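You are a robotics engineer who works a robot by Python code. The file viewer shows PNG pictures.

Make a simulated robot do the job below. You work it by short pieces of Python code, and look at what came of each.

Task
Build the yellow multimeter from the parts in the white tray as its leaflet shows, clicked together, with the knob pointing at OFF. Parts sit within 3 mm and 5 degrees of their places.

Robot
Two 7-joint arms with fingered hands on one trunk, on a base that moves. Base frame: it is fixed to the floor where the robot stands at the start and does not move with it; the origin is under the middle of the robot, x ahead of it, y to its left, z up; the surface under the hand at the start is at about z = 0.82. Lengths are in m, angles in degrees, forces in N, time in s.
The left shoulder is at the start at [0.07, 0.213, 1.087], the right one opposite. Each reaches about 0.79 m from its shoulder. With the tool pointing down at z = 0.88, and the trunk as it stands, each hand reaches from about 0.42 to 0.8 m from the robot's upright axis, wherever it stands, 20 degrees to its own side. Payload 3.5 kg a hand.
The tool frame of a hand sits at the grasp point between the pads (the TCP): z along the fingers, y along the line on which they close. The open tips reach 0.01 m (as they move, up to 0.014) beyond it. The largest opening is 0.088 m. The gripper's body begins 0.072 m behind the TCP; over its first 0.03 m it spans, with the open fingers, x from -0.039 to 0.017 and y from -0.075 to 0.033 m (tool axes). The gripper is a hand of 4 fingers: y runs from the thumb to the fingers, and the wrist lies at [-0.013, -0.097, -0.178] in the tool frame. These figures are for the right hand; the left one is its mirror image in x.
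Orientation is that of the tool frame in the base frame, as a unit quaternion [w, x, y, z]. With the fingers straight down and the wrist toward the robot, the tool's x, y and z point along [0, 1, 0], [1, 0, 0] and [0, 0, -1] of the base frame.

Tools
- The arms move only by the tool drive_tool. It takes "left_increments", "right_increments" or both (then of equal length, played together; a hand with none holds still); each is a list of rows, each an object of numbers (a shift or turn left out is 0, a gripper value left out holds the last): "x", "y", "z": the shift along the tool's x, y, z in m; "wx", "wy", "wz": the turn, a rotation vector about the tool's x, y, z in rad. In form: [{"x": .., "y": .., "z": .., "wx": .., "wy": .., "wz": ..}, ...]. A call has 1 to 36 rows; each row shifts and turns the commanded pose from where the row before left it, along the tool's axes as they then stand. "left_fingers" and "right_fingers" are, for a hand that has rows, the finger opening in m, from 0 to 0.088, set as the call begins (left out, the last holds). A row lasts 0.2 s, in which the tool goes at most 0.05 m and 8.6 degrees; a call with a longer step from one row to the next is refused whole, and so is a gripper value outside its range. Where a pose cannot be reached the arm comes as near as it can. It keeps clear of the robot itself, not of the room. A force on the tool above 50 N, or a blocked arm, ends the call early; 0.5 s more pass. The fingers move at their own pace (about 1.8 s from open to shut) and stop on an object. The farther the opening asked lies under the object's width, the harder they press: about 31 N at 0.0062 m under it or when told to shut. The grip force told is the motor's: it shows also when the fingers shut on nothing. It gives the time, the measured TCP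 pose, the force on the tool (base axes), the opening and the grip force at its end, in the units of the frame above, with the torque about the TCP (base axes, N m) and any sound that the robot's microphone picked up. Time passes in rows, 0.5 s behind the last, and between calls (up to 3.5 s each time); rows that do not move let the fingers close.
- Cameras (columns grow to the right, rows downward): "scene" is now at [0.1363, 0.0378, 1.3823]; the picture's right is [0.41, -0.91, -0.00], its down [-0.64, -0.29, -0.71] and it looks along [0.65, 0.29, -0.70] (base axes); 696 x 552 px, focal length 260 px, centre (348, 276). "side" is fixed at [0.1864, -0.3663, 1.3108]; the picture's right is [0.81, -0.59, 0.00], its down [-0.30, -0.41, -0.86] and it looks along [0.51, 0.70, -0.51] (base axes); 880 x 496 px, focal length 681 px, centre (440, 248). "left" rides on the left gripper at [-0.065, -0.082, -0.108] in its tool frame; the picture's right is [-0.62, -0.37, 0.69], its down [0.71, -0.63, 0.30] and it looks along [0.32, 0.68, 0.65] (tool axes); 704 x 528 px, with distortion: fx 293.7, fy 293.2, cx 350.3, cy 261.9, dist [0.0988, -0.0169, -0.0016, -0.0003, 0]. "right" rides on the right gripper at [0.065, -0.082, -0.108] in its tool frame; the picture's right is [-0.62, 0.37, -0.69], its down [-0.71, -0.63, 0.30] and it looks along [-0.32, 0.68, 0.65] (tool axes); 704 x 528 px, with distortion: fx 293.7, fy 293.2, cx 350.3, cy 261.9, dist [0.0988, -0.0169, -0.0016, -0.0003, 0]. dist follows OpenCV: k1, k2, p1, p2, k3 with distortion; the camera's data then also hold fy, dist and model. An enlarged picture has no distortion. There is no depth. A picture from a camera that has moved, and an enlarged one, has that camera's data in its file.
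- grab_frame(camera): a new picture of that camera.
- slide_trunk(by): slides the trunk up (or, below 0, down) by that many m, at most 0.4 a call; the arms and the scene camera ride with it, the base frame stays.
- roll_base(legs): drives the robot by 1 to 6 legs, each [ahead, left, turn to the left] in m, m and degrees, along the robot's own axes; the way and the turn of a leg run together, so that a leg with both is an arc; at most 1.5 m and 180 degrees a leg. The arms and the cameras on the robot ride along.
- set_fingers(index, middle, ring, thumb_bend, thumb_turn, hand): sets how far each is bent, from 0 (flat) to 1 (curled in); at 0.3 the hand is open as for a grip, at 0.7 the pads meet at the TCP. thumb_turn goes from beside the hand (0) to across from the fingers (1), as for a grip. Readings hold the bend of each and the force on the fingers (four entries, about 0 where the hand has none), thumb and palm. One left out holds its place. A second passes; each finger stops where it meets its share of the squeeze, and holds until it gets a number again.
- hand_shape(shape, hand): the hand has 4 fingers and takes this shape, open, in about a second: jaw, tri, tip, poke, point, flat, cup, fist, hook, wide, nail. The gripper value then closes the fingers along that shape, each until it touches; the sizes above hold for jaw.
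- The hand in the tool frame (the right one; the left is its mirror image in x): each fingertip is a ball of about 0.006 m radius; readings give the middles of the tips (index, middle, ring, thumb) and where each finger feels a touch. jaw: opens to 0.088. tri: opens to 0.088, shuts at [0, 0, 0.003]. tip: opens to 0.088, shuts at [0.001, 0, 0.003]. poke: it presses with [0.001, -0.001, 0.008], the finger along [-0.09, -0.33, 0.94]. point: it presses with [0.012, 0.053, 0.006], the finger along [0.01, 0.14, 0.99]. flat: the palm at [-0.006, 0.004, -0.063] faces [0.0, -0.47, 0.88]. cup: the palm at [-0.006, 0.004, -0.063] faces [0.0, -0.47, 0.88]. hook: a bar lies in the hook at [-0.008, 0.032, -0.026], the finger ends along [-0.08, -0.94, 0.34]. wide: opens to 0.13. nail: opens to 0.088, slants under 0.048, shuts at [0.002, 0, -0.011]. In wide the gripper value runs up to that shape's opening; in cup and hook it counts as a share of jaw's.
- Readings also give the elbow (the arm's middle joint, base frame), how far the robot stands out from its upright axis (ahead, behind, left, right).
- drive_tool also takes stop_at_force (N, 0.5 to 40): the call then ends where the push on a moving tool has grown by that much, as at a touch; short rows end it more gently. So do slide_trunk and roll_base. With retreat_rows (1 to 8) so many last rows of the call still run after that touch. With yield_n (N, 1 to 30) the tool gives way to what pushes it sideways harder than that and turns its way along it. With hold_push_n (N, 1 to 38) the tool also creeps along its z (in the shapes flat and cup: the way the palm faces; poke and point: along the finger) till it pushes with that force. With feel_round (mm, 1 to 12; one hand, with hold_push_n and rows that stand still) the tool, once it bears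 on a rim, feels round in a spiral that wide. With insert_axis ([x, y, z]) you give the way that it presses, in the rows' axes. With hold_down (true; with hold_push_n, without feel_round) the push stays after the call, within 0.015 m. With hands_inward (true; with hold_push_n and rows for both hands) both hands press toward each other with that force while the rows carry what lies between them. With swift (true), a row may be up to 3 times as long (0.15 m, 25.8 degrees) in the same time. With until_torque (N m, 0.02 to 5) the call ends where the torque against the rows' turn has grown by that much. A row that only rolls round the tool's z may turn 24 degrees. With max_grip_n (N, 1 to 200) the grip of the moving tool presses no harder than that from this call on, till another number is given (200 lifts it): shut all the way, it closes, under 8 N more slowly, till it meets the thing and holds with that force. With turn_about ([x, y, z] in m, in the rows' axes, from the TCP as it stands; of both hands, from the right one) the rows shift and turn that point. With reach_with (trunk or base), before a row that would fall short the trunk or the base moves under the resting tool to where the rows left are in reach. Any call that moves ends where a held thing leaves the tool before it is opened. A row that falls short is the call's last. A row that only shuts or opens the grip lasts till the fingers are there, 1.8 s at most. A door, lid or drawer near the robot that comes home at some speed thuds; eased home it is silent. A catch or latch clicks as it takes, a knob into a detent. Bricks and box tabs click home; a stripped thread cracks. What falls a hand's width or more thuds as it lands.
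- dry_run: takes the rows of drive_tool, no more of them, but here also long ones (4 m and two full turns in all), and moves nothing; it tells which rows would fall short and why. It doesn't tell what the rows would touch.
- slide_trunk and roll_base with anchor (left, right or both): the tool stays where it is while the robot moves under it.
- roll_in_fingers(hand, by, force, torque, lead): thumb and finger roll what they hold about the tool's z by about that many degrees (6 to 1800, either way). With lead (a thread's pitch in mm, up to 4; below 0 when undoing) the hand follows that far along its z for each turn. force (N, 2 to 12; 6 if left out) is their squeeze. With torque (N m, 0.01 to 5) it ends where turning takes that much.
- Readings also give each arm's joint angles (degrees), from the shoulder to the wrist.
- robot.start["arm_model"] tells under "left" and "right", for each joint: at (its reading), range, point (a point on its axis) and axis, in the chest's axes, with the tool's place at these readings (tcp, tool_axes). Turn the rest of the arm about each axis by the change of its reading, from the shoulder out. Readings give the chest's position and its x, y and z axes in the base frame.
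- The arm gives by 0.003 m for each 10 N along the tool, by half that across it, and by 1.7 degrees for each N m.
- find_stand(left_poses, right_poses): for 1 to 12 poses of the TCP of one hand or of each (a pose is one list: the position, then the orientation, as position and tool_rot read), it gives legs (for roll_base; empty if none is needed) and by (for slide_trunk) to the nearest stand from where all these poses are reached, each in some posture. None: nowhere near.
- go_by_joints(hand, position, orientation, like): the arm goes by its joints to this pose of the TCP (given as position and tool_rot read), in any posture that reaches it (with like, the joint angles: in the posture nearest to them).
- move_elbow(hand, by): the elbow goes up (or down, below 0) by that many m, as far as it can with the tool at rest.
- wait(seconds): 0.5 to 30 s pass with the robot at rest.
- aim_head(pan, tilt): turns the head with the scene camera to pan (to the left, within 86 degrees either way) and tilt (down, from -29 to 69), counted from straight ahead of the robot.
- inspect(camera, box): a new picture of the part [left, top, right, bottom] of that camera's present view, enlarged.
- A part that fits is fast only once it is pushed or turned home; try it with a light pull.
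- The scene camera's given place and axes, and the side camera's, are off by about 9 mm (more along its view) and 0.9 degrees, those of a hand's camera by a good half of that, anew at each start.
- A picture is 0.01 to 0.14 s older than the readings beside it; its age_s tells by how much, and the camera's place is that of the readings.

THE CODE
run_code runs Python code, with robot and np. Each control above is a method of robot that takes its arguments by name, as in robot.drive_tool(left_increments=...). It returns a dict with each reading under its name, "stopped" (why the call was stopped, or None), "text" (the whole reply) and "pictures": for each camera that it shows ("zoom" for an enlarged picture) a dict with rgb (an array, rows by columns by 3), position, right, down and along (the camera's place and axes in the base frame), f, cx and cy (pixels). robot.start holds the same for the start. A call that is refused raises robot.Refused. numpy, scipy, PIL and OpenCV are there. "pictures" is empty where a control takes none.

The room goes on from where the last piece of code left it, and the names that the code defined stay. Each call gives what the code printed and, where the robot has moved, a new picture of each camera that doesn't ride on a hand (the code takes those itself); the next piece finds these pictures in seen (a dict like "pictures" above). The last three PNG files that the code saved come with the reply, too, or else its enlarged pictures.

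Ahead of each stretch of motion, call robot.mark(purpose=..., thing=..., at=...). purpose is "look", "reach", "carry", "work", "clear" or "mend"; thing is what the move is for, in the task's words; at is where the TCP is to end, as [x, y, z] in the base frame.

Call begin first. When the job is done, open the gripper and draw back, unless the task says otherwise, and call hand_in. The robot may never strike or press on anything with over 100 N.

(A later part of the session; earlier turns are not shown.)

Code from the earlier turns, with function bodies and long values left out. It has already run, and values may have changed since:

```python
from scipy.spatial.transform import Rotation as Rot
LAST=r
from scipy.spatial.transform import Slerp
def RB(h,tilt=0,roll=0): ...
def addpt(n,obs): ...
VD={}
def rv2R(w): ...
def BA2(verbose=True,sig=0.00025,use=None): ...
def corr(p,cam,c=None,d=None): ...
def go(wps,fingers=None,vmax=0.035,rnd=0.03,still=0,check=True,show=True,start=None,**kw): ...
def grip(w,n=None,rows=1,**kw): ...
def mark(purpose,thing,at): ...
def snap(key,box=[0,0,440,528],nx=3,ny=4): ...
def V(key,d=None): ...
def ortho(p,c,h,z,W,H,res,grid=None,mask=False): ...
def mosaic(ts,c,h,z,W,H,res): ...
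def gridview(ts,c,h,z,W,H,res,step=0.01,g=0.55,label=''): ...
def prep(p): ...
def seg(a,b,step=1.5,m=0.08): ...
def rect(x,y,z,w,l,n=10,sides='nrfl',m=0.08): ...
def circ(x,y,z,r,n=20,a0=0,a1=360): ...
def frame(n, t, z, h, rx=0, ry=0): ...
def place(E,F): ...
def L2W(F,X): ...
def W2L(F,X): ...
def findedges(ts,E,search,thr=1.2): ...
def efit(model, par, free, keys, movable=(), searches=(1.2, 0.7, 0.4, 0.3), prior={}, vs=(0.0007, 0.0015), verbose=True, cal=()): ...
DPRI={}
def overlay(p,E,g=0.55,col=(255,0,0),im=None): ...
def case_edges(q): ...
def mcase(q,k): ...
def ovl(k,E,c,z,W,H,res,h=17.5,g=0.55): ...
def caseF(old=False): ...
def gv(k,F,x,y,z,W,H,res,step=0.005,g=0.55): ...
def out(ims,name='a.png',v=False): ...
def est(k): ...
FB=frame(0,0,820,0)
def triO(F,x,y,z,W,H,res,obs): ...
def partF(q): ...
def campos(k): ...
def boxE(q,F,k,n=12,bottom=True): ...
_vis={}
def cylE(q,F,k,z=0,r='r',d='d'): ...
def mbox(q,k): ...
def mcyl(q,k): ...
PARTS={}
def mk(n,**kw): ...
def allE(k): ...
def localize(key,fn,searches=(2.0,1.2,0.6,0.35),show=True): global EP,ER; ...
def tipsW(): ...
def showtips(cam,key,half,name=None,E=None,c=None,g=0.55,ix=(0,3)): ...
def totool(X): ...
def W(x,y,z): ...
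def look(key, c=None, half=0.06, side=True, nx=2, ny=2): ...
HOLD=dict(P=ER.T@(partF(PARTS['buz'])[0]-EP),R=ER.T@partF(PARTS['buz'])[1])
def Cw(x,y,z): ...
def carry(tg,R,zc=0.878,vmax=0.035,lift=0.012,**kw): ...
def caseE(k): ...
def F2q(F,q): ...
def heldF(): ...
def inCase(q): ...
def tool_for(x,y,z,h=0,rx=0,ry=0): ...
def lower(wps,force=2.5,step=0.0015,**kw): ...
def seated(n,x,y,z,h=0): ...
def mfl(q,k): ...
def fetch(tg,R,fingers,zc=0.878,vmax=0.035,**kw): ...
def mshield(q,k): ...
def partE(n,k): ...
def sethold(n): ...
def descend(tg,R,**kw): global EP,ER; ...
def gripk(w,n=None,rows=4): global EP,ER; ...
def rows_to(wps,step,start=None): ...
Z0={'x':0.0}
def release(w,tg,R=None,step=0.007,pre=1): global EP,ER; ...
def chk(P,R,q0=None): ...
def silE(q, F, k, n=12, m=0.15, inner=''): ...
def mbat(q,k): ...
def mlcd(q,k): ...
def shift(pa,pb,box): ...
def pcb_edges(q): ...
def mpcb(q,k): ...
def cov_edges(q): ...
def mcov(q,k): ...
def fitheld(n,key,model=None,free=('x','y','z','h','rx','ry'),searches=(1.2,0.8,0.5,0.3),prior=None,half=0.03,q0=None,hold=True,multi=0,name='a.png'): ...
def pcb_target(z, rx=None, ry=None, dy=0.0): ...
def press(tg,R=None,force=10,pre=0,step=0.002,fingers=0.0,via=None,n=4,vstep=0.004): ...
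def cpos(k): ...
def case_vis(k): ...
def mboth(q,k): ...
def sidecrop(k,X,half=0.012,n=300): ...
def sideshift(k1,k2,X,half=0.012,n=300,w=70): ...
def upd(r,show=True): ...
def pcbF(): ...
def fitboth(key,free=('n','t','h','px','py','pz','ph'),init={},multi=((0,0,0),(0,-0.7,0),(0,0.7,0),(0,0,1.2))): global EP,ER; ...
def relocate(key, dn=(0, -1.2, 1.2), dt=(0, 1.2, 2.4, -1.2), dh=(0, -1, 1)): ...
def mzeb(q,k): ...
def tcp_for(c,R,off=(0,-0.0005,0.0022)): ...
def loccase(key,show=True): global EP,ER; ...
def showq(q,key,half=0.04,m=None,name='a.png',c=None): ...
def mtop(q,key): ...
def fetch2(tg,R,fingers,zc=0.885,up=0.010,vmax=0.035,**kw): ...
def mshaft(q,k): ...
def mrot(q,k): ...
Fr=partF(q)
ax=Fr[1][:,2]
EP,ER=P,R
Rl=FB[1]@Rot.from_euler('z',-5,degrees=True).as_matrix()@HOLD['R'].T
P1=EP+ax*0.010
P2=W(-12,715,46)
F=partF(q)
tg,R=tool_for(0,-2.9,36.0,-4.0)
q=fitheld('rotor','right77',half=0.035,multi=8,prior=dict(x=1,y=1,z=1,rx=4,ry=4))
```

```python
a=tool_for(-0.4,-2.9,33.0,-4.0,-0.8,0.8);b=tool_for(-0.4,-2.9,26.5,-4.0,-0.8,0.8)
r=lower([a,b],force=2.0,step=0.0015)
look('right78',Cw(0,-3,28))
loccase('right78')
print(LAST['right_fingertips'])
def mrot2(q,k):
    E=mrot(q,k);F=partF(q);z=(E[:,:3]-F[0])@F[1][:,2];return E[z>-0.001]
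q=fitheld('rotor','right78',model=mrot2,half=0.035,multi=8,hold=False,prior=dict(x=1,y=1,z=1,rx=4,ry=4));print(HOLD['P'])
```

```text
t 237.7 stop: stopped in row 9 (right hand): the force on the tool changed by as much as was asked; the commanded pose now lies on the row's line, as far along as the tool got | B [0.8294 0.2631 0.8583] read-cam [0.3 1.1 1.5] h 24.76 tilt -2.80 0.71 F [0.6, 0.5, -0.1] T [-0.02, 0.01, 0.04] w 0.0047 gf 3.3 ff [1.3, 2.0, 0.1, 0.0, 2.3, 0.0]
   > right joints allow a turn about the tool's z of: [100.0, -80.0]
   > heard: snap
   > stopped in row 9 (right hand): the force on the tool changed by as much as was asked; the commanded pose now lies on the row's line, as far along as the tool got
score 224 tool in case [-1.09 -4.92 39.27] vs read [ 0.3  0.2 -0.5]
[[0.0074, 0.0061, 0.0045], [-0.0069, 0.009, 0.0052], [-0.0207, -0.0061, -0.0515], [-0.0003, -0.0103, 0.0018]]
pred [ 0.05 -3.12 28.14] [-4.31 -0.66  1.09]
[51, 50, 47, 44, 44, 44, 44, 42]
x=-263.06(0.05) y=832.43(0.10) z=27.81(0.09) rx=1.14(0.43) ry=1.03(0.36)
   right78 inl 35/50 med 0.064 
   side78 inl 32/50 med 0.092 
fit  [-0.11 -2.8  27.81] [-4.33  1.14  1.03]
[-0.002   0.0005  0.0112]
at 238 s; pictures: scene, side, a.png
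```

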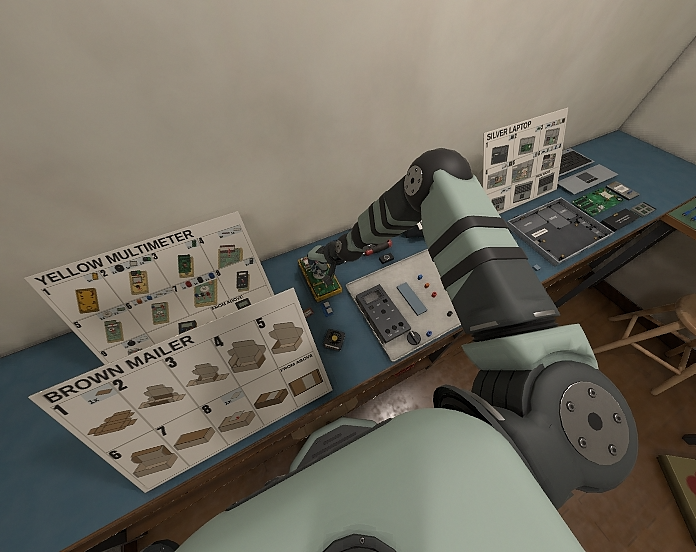

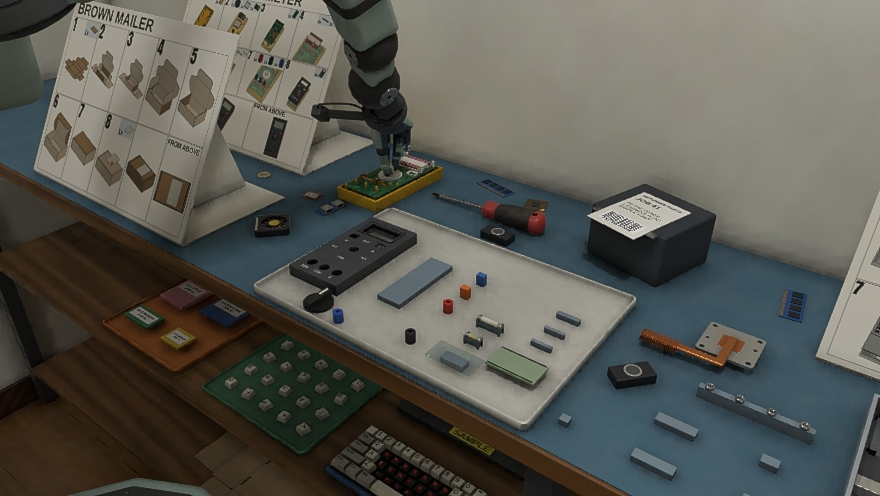

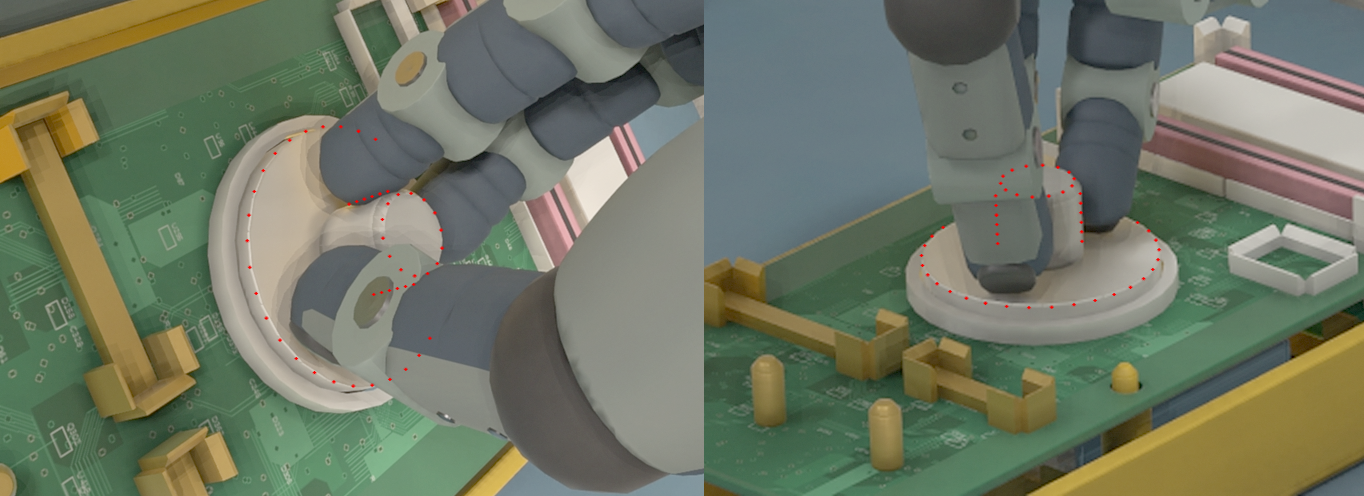

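```python
mark("clear","rotor",EP+[0,0,0.02])
release(0.022,EP+[0,0,0.016],pre=2,step=0.008)
look('right79',Cw(0,-3,28));loccase('right79')
q=fitheld('rotor','right79',model=mrot2,half=0.035,multi=4,hold=False,q0=seated('rotor',0,-2.9,27.85),prior=dict(x=1,y=1,z=1,rx=2,ry=2),name='b.png')
mark("reach","LCD",W(139.6,562.5,17))
fetch2(W(139.63,562.9,38),RB(-0.4),0.05,up=0.005,zc=0.882)
P,R=EP,ER
r=upd(robot.hand_shape(shape='tip',hand='right'));EP,ER=P,R
look('right80',W(139.6,562.5,14))
localize('right80',lambda k: np.vstack([partE(n,k) for n in ['lcd','jblack','jred']]))
print(PARTS['lcd'])
showq(PARTS['lcd'],'right80',0.04)
```

```text
t 240.6 stop: None | B [0.8317 0.263  0.8745] read-cam [-1.4  0.4  1.6] h 24.79 tilt -2.82 0.72 F [0.5, -0.4, -0.5] T [-0.03, 0.01, 0.0] w 0.0218 gf 0.0 ff [0.1, 0.0, 0.1, 0.0, 0.0, 0.1]
   > right joints allow a turn about the tool's z of: [110.0, -80.0]
score 232 tool in case [-0.64 -4.02 54.92] vs read [ 0.7  0.1 -1.2]
pred [ 0.   -2.9  27.85] [-0.  0.  0.]
[50, 50, 50, 50]
x=-262.92(0.06) y=832.23(0.09) z=27.91(0.09) rx=0.43(0.43) ry=0.49(0.37)
   right79 inl 32/50 med 0.074 
   side79 inl 40/50 med 0.100 
fit  [ 0.04 -3.   27.91] [-0.    0.43  0.49]
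t 244.5 stop: None | B [ 0.563  -0.1407  0.8595] read-cam [-0.4  0.6  0.3] h -0.43 tilt 0.04 -0.18 F [0.8, -0.2, 0.1] T [0.01, 0.05, 0.0] w 0.0478 gf 0.1 ff [0.1, 0.1, 0.0, 0.0, 0.0, 0.1]
   > right joints allow a turn about the tool's z of: [300.0, -170.0]
t 245.4 stop: None | B [ 0.563  -0.1413  0.8594] read-cam [-0.4  0.6  0.3] h -0.45 tilt 0.05 -0.23 F [0.5, -0.9, -0.3] T [0.03, 0.0, 0.04] w 0.0861 gf 0.0 ff [0.0, 0.1, 0.0, 0.0, 0.0, 0.0]

   right80 inl 190/234 med 0.056 (array([-0. ,  0.7,  0.3]), array([-0.21, -0.06,  0.07]))
tool [140.96 563.22  39.98] h -0.38 tilt 0.05 -0.45 vs read [ 0.5 -0.3  0.3]
{'id': 'lcd', 'x': 139.63134584771592, 'y': 562.4865706623076, 'z': 14.592301398898927, 'h': -0.4501445342442796, 'w': 60.04173039481131, 'l': 32.65494098774993, 'd': 3.5202476397977027, 'sy': 15.024325732246723, 'sw': 56.047604093535035, 'sl': 2.3392632830732993, 'rho': 0.2}
at 245 s; pictures: scene, side, b.png, a.png
```

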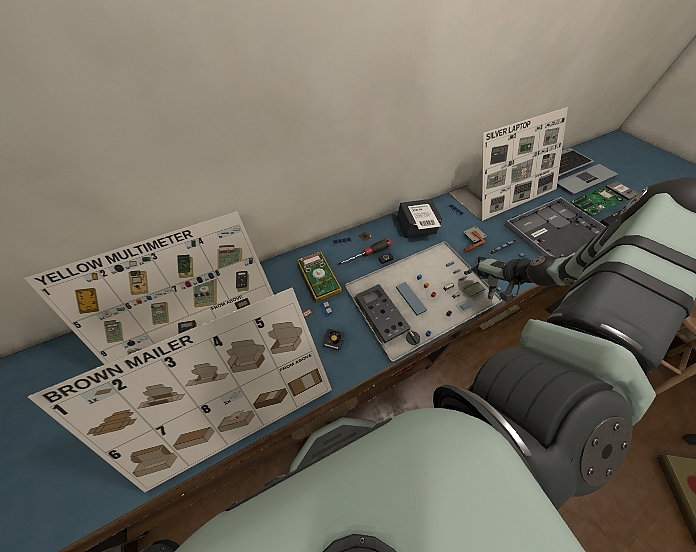

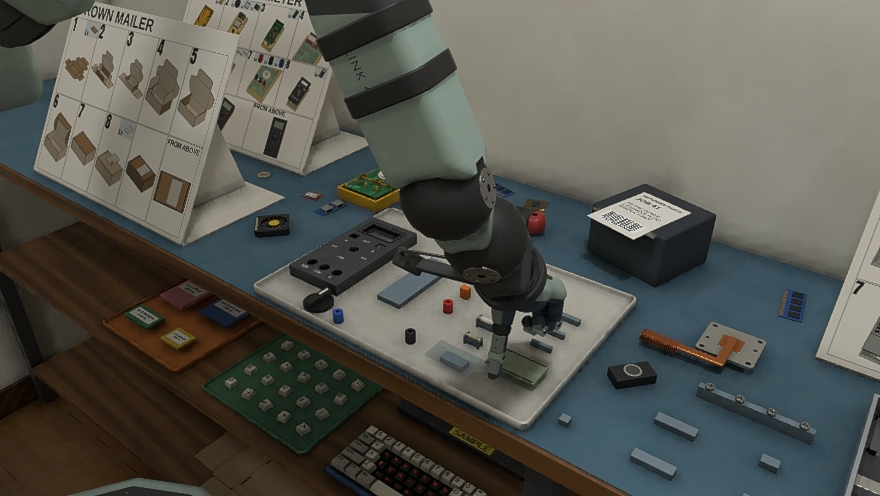

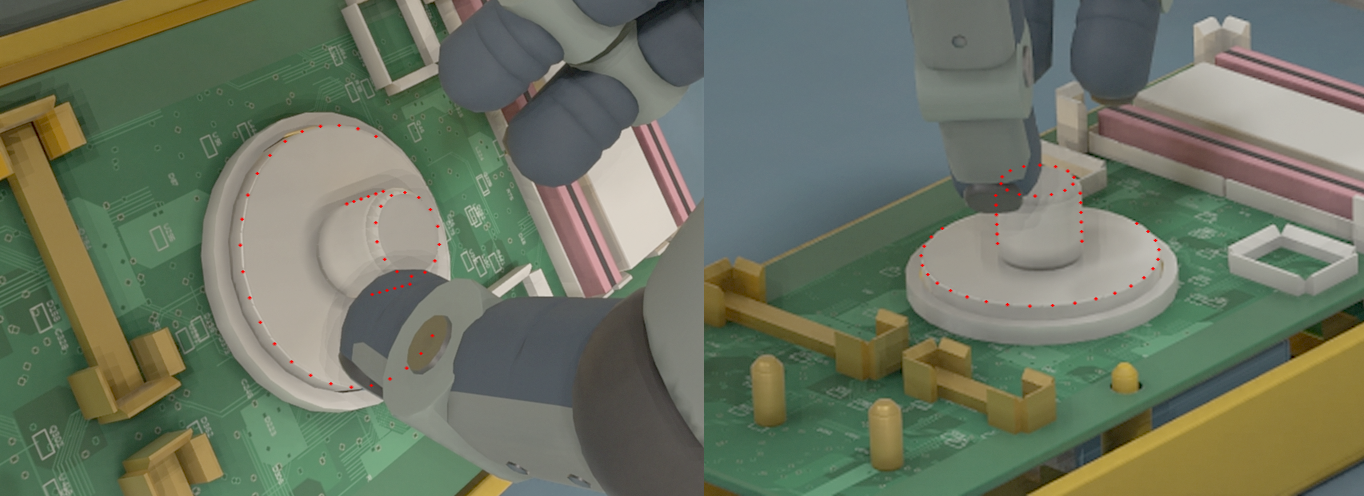

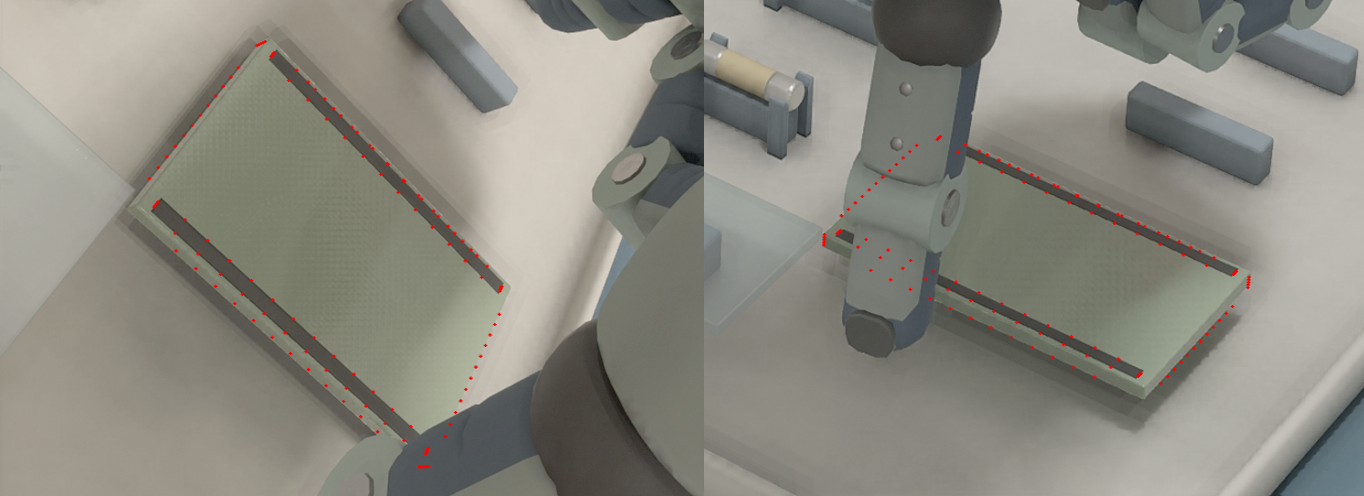

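```python
q=dict(PARTS['lcd']);q.update(l=34.0,d=2.8)
_vis.clear() if False else None
q=efit(mlcd,q,['x','y','z','h','w','l','d','sy','sw','sl'],['right80','side80','side59'],searches=(0.5,0.35,0.25))
PARTS['lcd']=q;showq(q,'right80',0.036)
```

```text
x=139.60(0.03) y=562.52(0.04) z=14.55(0.05) h=-0.41(0.07) w=59.98(0.07) l=34.04(0.10) d=2.81(0.10) sy=15.03(0.02) sw=56.03(0.09) sl=2.32(0.05)
   right80 inl 110/122 med 0.016 
   side80 inl 92/122 med 0.038 
   side59 inl 78/122 med 0.021
at 245 s; pictures: a.png
```

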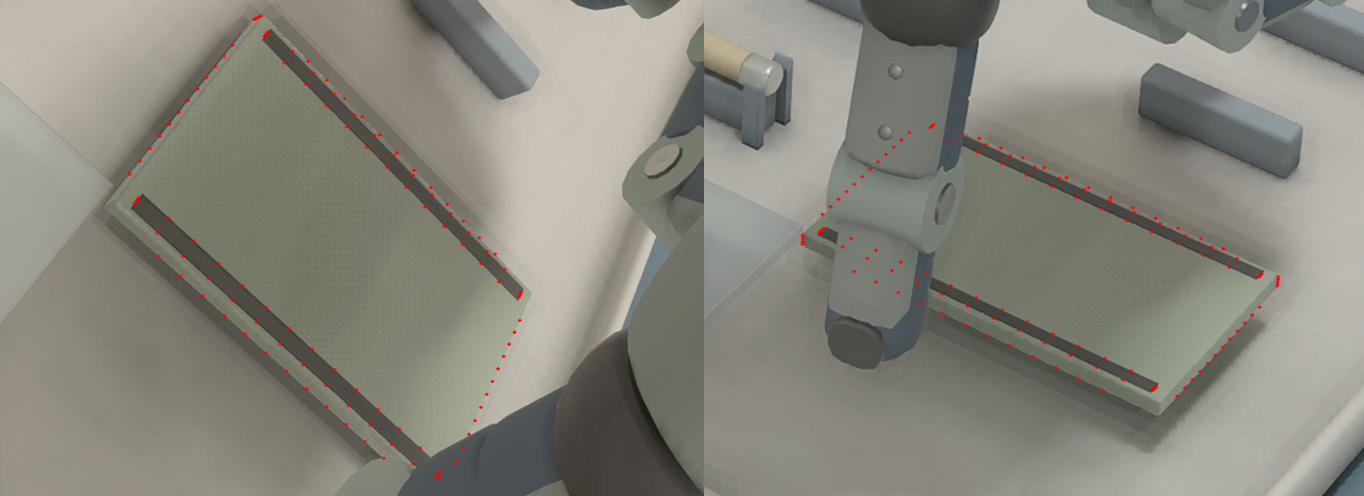

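```python
tg=W(139.7,562.7,16.3);R=RB(-0.5)
go([(np.r_[tg[:2],0.820+0.029],R),(tg,R)],vmax=0.006,rnd=0.003,check=False,fingers=0.044)
look('right81',W(139.6,562.5,14))
localize('right81',lambda k: np.vstack([partE(n,k) for n in ['lcd','jblack','jred']]))
print([W2L(FB,t).round(1) for t in tipsW()])
showq(PARTS['lcd'],'right81',0.04)
```

```text
t 247.9 stop: None | B [ 0.563  -0.1391  0.8359] read-cam [-0.3 -0.8  1. ] h -0.41 tilt -0.17 0.21 F [1.3, 0.4, 0.7] T [0.0, 0.01, -0.03] w 0.0433 gf 0.1 ff [0.0, 0.0, 0.1, 0.0, 0.0, 0.0]
   > right joints allow a turn about the tool's z of: [170.0, -180.0]

   right81 inl 203/234 med 0.042 (array([-0.6, -0.4,  0.8]), array([-0.12, -0.08,  0.1 ]))
tool [139.4  562.54  16.94] h -0.30 tilt -0.22 0.08 vs read [-0.1  0.3  0. ]
[array([139.3, 590.5,  14.2]), array([146.8, 559.5,  55.9]), array([160.5, 556.7,  64.1]), array([139.2, 533.9,  13.6])]
at 248 s; pictures: scene, side, a.png
```

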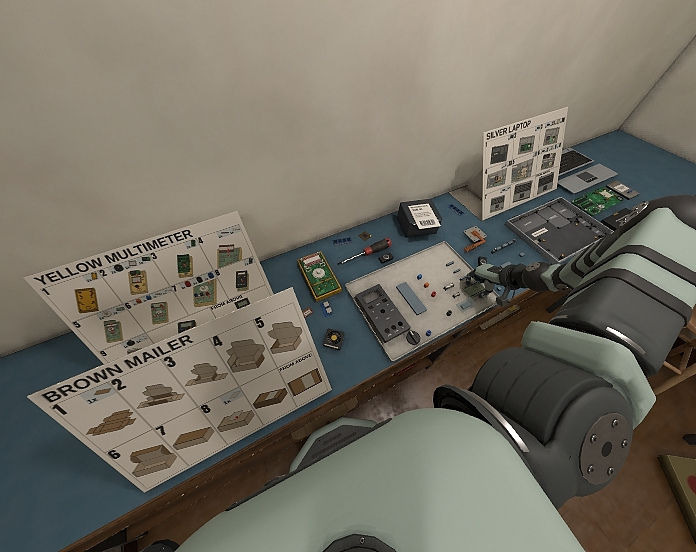

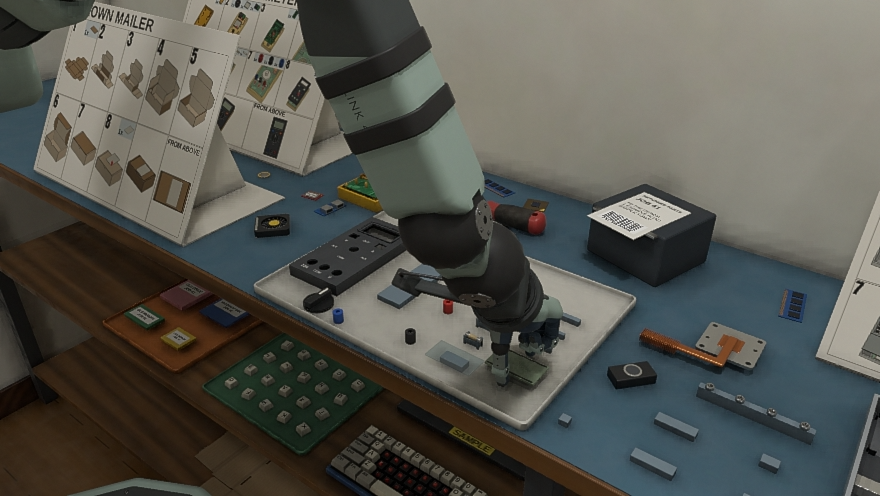

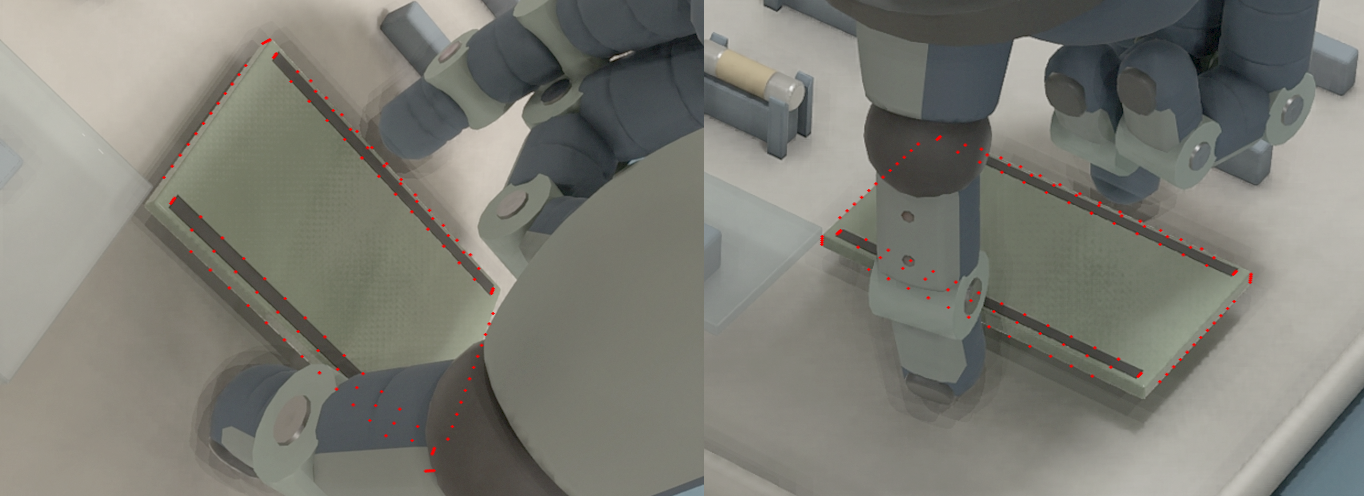

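```python
P,R=EP,ER
r=upd(robot.drive_tool(right_increments=[{'z':0.0008}]+[Z0]*4,right_fingers=0.027,max_grip_n=4));print(r['right_fingertips'],r['right_touch'])
look('right82',W(139.6,562.5,14))
localize('right82',lambda k: np.vstack([partE(n,k) for n in ['lcd','jblack','jred']]))
sethold('lcd')
q=fitheld('lcd','right82',half=0.04,multi=8,prior=dict(x=1,y=1,z=1,h=2,rx=3,ry=3));print(q,HOLD)
F=partF(q);print('tips in lcd',[W2L(F,t).round(1) for t in tipsW()])
```

```text
t 249.4 stop: None | B [ 0.564  -0.1397  0.8353] read-cam [-2.3 -0.2 -0.8] h -0.41 tilt -0.16 0.27 F [0.1, -0.2, 0.6] T [0.01, 0.02, -0.01] w 0.0311 gf 4.3 ff [3.7, 0.1, 0.0, 0.0, 3.7, 0.1]
   > right joints allow a turn about the tool's z of: [170.0, -180.0]
[[0.0, 0.0188, 0.0032], [-0.0069, -0.003, -0.0448], [-0.0214, -0.0055, -0.0505], [0.0, -0.0219, 0.0017]] [[-0.0004, 0.0172, 0.0036], None, None, [0.0, -0.0169, 0.0018]]

   right82 inl 165/234 med 0.077 (array([-1.2,  0.6, -0.6]), array([ 0.2 , -0.06, -0.11]))
tool [138.63 563.19  14.74] h -0.51 tilt -0.28 0.44 vs read [1.2 1.  0.2]
hold [-0.98 -0.66  0.19]
pred [ 412.53 -257.19   14.55] [1.77 0.   0.  ]
[116, 115, 114, 114, 109, 100, 90, 87]
x=139.47(0.03) y=563.26(0.06) z=14.30(0.06) h=-0.51(0.12) rx=-0.32(0.13) ry=1.28(0.12)
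   right82 inl 92/122 med 0.042 
   side82 inl 62/122 med 0.188 
fit  [ 412.36 -256.47   14.3 ] [ 1.67 -0.32  1.28]
{'id': 'lcd', 'x': 139.4656156998586, 'y': 563.2563375267395, 'z': 14.299023535479543, 'h': -0.5108285337811086, 'w': 59.980932371293896, 'l': 34.038959749881165, 'd': 2.81187527935002, 'sy': 15.025468138082019, 'sw': 56.02511084764518, 'sl': 2.320469576301361, 'rho': 0.2, 'rx': -0.31803136811884886, 'ry': 1.2839612384244314} {'P': array([-0.0008,  0.0001,  0.0004]), 'R': array([[-0.9999,  0.    , -0.0148],
       [-0.0001,  0.9999,  0.0104],
       [ 0.0148,  0.0104, -0.9998]])}
tips in lcd [array([-0.8, 18.8, -2.6]), array([ 5.4, -3.5, 45.3]), array([19.8, -6.1, 51.2]), array([ -0.8, -22. ,  -1.5])]
at 249 s; pictures: scene, side, a.png
```

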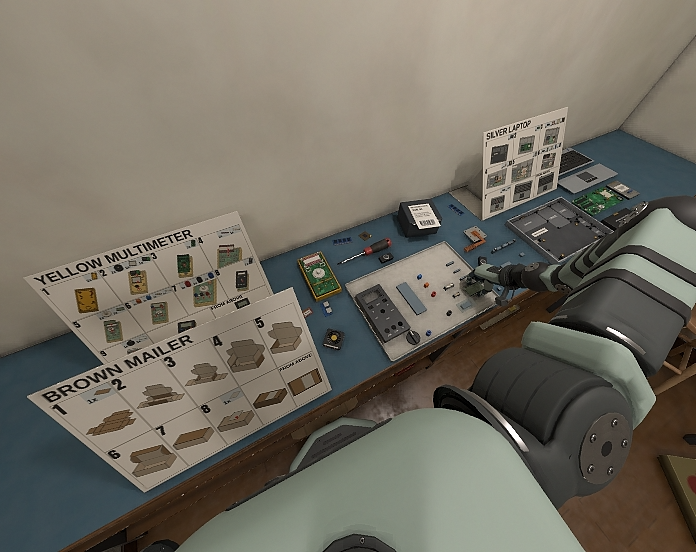

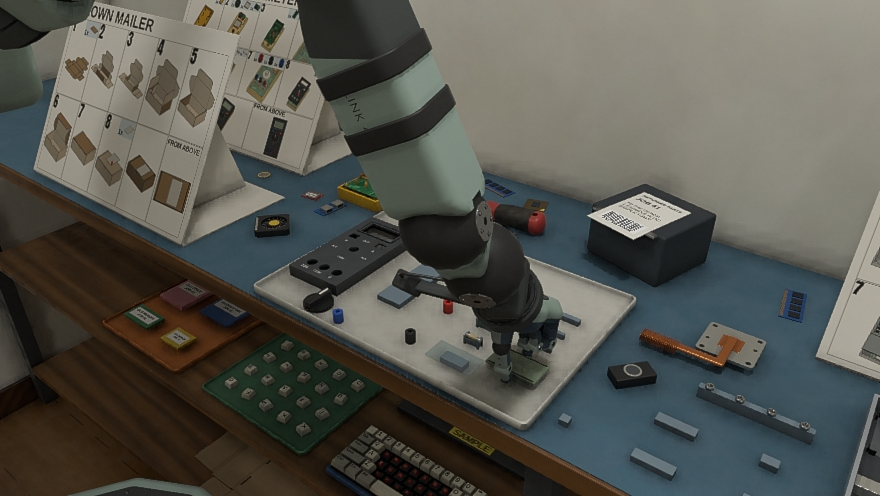

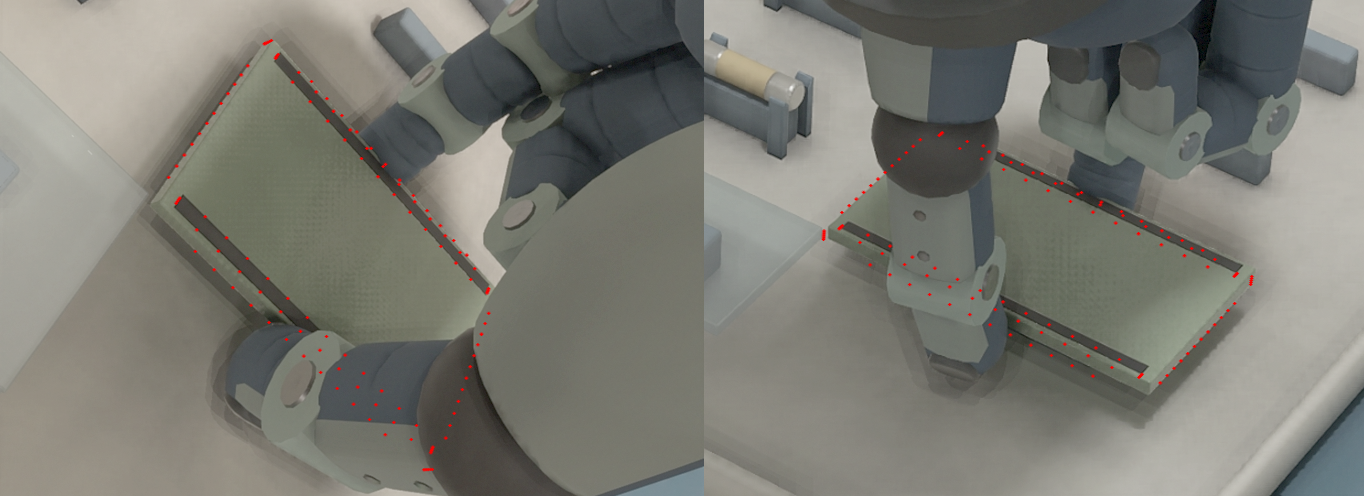

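```python
# stands in the tray as landmarks
for n,(x,y,w,l) in dict(k2=(142.0,612.45,26,5.0),k1=(140.44,644.26,26,5.0)).items():
    q=dict(id=n,x=x,y=y,z=11.65,h=-0.45,w=w,l=l,d=7.9,rho=0.8)
    PARTS[n]=efit(mbox,q,['x','y','z','w','l'],['right80' if n=='k2' else 'right60','side59','right61'],searches=(0.8,0.5,0.3))
VD['right82']=DPRI['right82'].copy()
localize('right82',lambda k: np.vstack([partE(n,k) for n in ['k2','jblack','jred']]))
q0=dict(PARTS['lcd']);q0.update(x=140.2,y=563.5,z=15.3)
q=fitheld('lcd','right82',half=0.04,multi=14,q0=q0,prior=dict(x=1,y=1,z=1,h=2,rx=3,ry=3));print(q,HOLD)
F=partF(q);print('tips in lcd',[W2L(F,t).round(1) for t in tipsW()])
```

```text
x=142.07(0.03) y=612.30(0.04) z=11.56(0.04) w=25.54(0.05) l=5.06(0.06)
   right80 inl 62/72 med 0.030 
   side59 inl 54/72 med 0.116 
   right61 inl 63/72 med 0.033 
x=139.85(0.23) y=644.79(0.23) z=10.89(0.21) w=26.25(0.14) l=6.47(0.08)
   right60 inl 54/72 med 0.044 
   side59 inl 27/72 med 0.226 
   right61 inl 57/72 med 0.143 

   right82 inl 131/184 med 0.100 (array([-1.1,  0.6,  0. ]), array([ 0.05, -0.  , -0.06]))
tool [138.79 563.07  15.33] h -0.47 tilt -0.17 0.31 vs read [1.1 0.9 0.8]
pred [ 413.09 -256.19   15.3 ] [1.77 0.   0.  ]
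Traceback (most recent call last):
  File "code144", line 8, in <module>
    q=fitheld('lcd','right82',half=0.04,multi=14,q0=q0,prior=dict(x=1,y=1,z=1,h=2,rx=3,ry=3));print(q,HOLD)
  File "code72", line 18, in fitheld
    qq=efit(m,qq,free,[key,sk],searches=(2,1.2,0.6),prior={f:3*s for f,s in prior.items()},verbose=False);C.append((score(qq),qq))
  File "code30", line 63, in efit
    x0=np.r_[[par[n] for n in free],np.concatenate([VD.get(k,np.zeros(6))*1000 for k in movable]) if movable else []]
              ~~~^^^
KeyError: 'rx'
at 249 s; pictures: none, as the robot has not moved
```

```python
q0.update(rx=0,ry=0)
q=fitheld('lcd','right82',half=0.04,multi=14,q0=q0,prior=dict(x=1,y=1,z=1,h=2,rx=3,ry=3));print(q,HOLD)
F=partF(q);print('tips in lcd',[W2L(F,t).round(1) for t in tipsW()])
```

```text
pred [ 413.09 -256.19   15.3 ] [1.77 0.   0.  ]
[123, 122, 122, 122, 121, 121, 121, 121, 121, 116, 111, 73, 70, 64]
x=139.71(0.03) y=563.34(0.06) z=14.77(0.06) h=-0.35(0.11) rx=-0.69(0.15) ry=0.98(0.12)
   right82 inl 93/122 med 0.069 
   side82 inl 59/122 med 0.145 
fit  [ 412.61 -256.37   14.77] [ 1.84 -0.69  0.98]
{'id': 'lcd', 'x': 139.7110649557005, 'y': 563.3394258116416, 'z': 14.766873449808397, 'h': -0.3491422185225347, 'w': 59.980932371293896, 'l': 34.038959749881165, 'd': 2.81187527935002, 'sy': 15.025468138082019, 'sw': 56.02511084764518, 'sl': 2.320469576301361, 'rho': 0.2, 'rx': -0.6896018355481827, 'ry': 0.9798314558592413} {'P': array([-0.0009,  0.0003,  0.0006]), 'R': array([[-0.9999,  0.0021, -0.0116],
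       [ 0.002 ,  0.9999,  0.0151],
       [ 0.0117,  0.0151, -0.9998]])}
tips in lcd [array([-0.9, 18.6, -2.4]), array([ 5.4, -4. , 45.4]), array([19.9, -6.6, 51.2]), array([ -1. , -22.2,  -1.5])]
at 249 s; pictures: a.png
```

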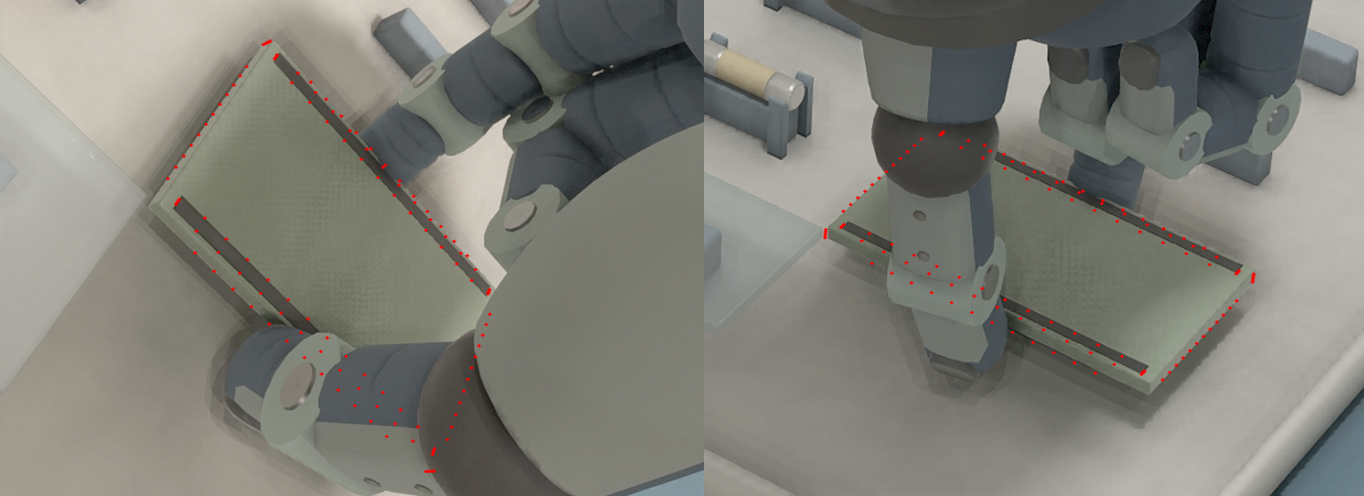

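```python
tg,R=tool_for(0,54.1,42.0,0.33)
mark("carry","LCD",tool_for(0,54.1,32,0.33)[0])
carry(tg,R,zc=0.884,lift=0.018)
look('right83',Cw(0,54,32))
loccase('right83')
q=fitheld('lcd','right83',half=0.045,multi=8,prior=dict(x=1,y=1,z=1,h=2,rx=3,ry=4));print(HOLD['P'])
```

```text
t 254.4 stop: None | B [0.8901 0.2613 0.8608] read-cam [-0.7 -0.6  0.4] h -2.05 tilt -0.76 -0.84 F [-0.1, 0.4, -0.1] T [-0.01, 0.0, 0.02] w 0.0306 gf 3.4 ff [3.9, 0.1, 0.0, 0.1, 3.9, 0.1]
   > right joints allow a turn about the tool's z of: [50.0, -70.0]
score 132 tool in case [-2.19 53.44 41.03] vs read [-1.1  1.8 -0.2]
pred [-1.26 53.72 40.49] [ 0.3  -0.18 -0.12]
[133, 132, 132, 132, 131, 131, 130, 84]
x=-261.79(0.04) y=889.43(0.05) z=40.15(0.05) h=-2.63(0.12) rx=-0.05(0.12) ry=0.28(0.10)
   right83 inl 79/122 med 0.051 
   side83 inl 87/122 med 0.082 
fit  [-1.01 54.21 40.15] [-0.45 -0.05  0.28]
[-0.0012  0.0008  0.0009]
at 254 s; pictures: scene, side, a.png
```

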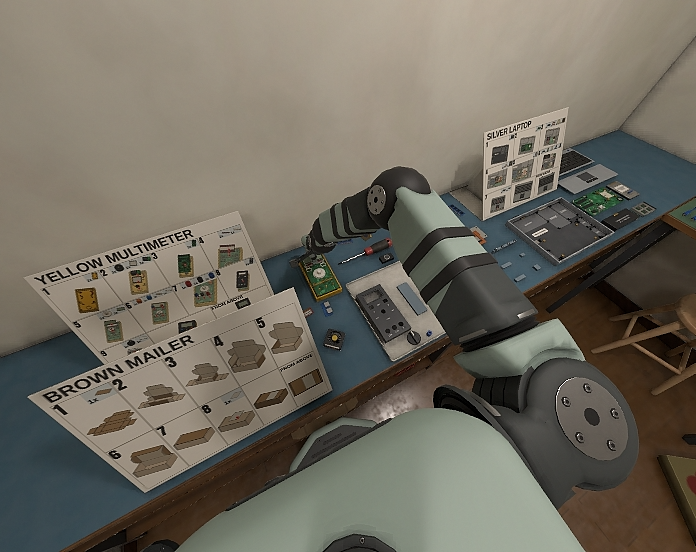

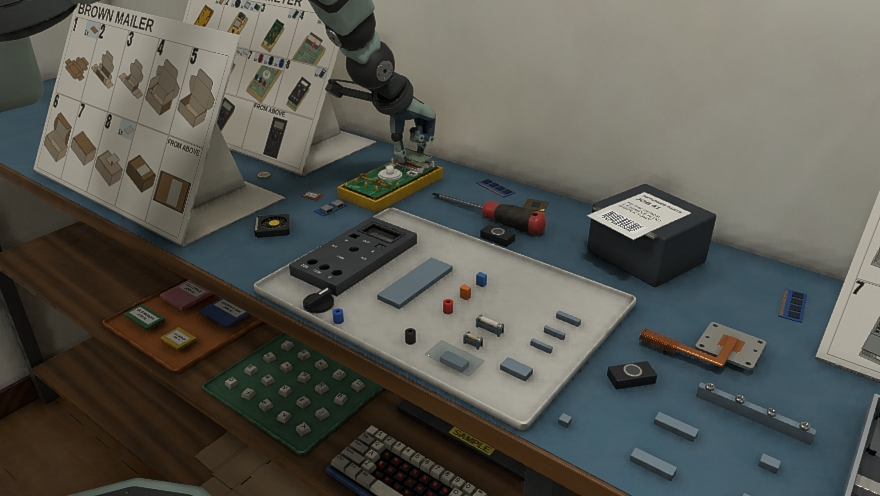

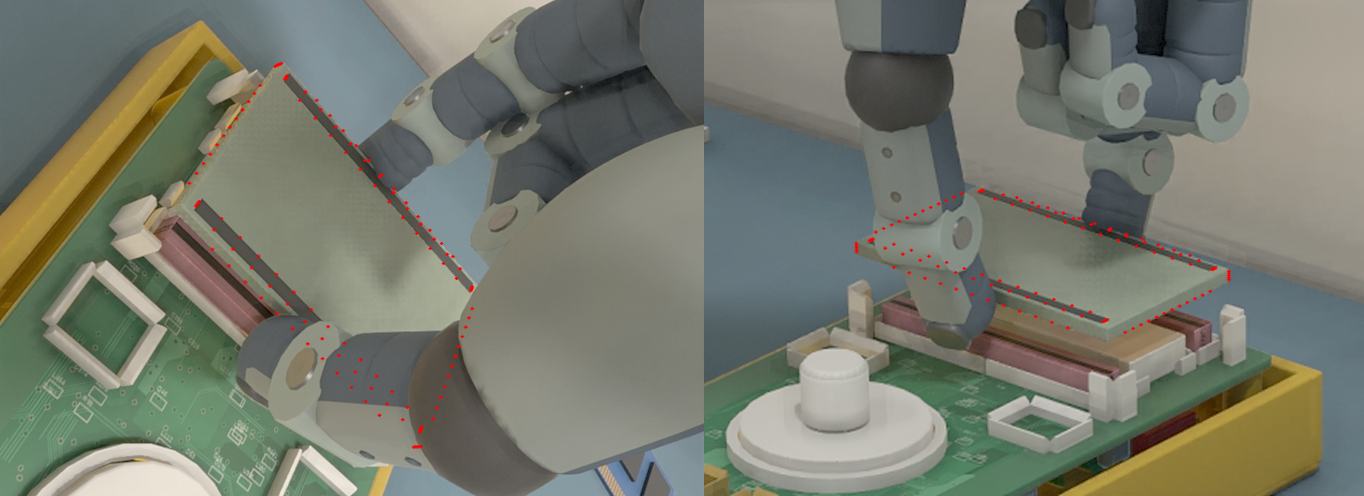

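```python
a=tool_for(-0.5,54.1,37.5,0.33);b=tool_for(-0.5,54.1,30.8,0.33)
r=lower([a,b],force=2.0,step=0.0015)
look('right84',Cw(0,54,32))
loccase('right84')
q=fitheld('lcd','right84',half=0.045,multi=8,hold=False,prior=dict(x=1,y=1,z=1,h=2,rx=3,ry=4));print([W2L(caseF(),t).round(1) for t in tipsW()])
```

```text
t 256.8 stop: stopped in row 9 (right hand): the force on the tool changed by as much as was asked; the commanded pose now lies on the row's line, as far along as the tool got | B [0.8892 0.261  0.8536] read-cam [-1.1 -0.1 -0.6] h -1.39 tilt -0.58 -0.85 F [-0.2, -0.3, -0.1] T [0.0, 0.03, 0.05] w 0.0313 gf 4.1 ff [3.6, 0.0, 0.0, 0.1, 3.4, 0.1]
   > right joints allow a turn about the tool's z of: [50.0, -70.0]
   > stopped in row 9 (right hand): the force on the tool changed by as much as was asked; the commanded pose now lies on the row's line, as far along as the tool got
score 143 tool in case [-1.25 53.66 33.61] vs read [0.5 1.  0.6]
pred [-0.08 54.45 32.73] [ 0.11 -0.23  0.28]
[132, 131, 131, 131, 131, 131, 128, 102]
x=-261.22(0.04) y=889.32(0.05) z=32.94(0.05) h=-3.04(0.12) rx=-0.44(0.12) ry=0.79(0.10)
   right84 inl 84/122 med 0.056 
   side84 inl 86/122 med 0.089 
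fit  [-0.44 54.12 32.94] [-0.85 -0.44  0.79]
[array([-1.5, 72.5, 30.6]), array([ 5.3, 51.2, 79.7]), array([19. , 49.6, 85.4]), array([-1.5, 32. , 31.8])]
at 257 s; pictures: scene, side, a.png
```

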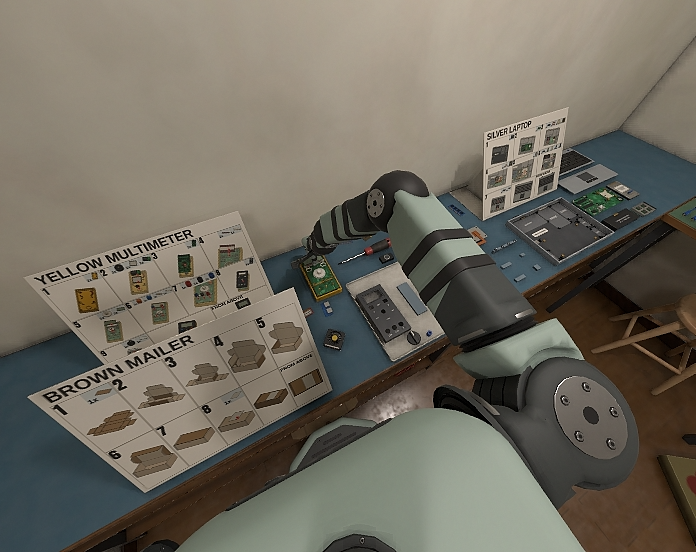

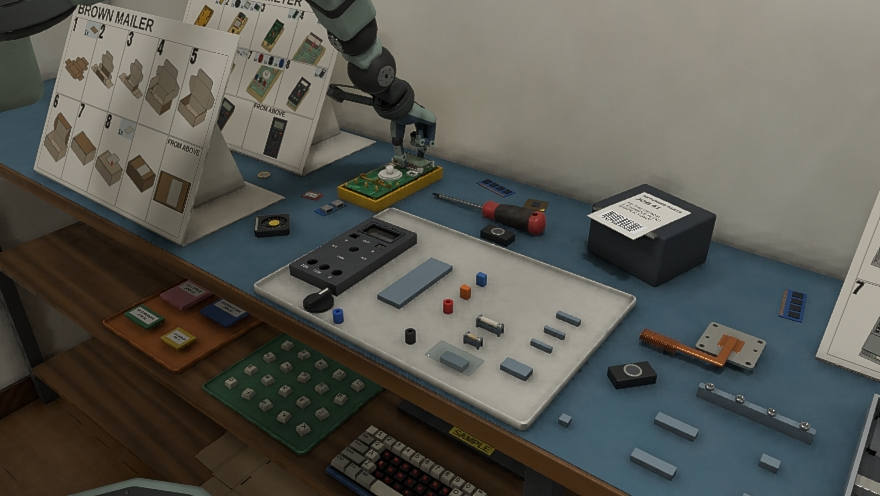

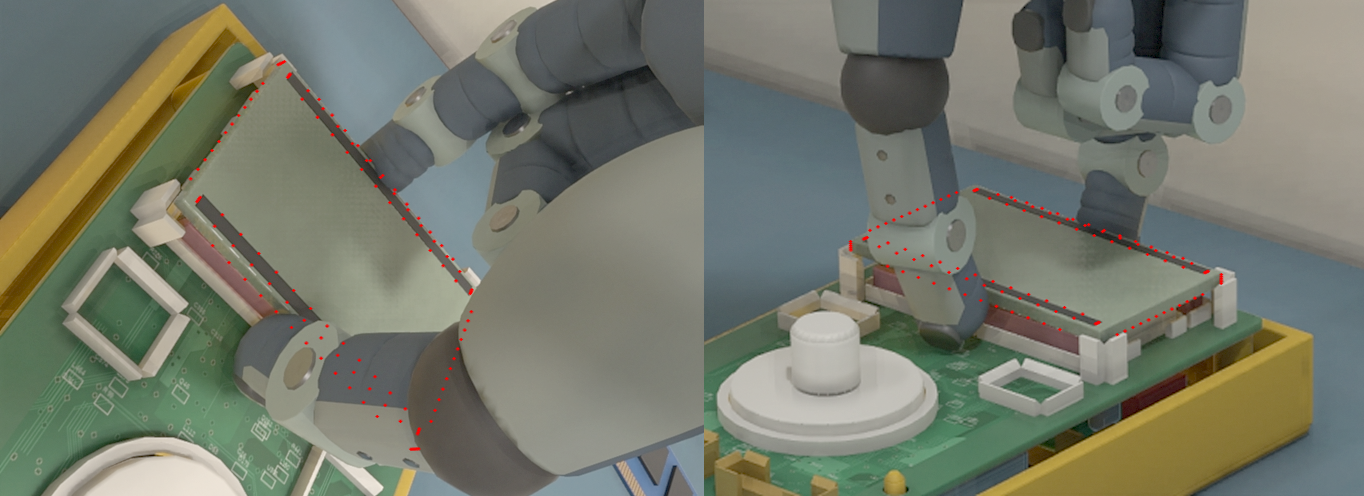

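```python
mark("clear","LCD",EP+[0,0,0.016])
release(0.042,EP+[0,0,0.016],pre=2,step=0.007)
look('right85',Cw(0,54,32))
loccase('right85')
q=fitheld('lcd','right85',half=0.045,multi=8,hold=False,q0=seated('lcd',-0.3,54.1,32.3,0),prior=dict(x=1,y=1,z=1,h=2,rx=3,ry=4))
```

```text
t 259.3 stop: None | B [0.8888 0.2615 0.8685] read-cam [-1.  -1.6 -0.6] h -1.44 tilt -0.59 -0.85 F [0.5, 0.2, 1.3] T [0.0, -0.03, -0.02] w 0.0415 gf 0.1 ff [0.0, 0.0, 0.0, 0.1, 0.1, 0.0]
   > right joints allow a turn about the tool's z of: [50.0, -70.0]
score 150 tool in case [-1.52 52.88 49.38] vs read [0.1 2.2 1.5]
pred [-0.3 54.1 32.3] [-0.  0.  0.]
[159, 158, 158, 158, 158, 158, 158, 157]
x=-261.27(0.03) y=889.36(0.04) z=31.73(0.04) h=-2.73(0.11) rx=-0.19(0.11) ry=-0.04(0.09)
   right85 inl 95/122 med 0.032 
   side85 inl 99/122 med 0.082 
fit  [-0.49 54.16 31.73] [-0.55 -0.19 -0.04]
at 259 s; pictures: scene, side, a.png
```

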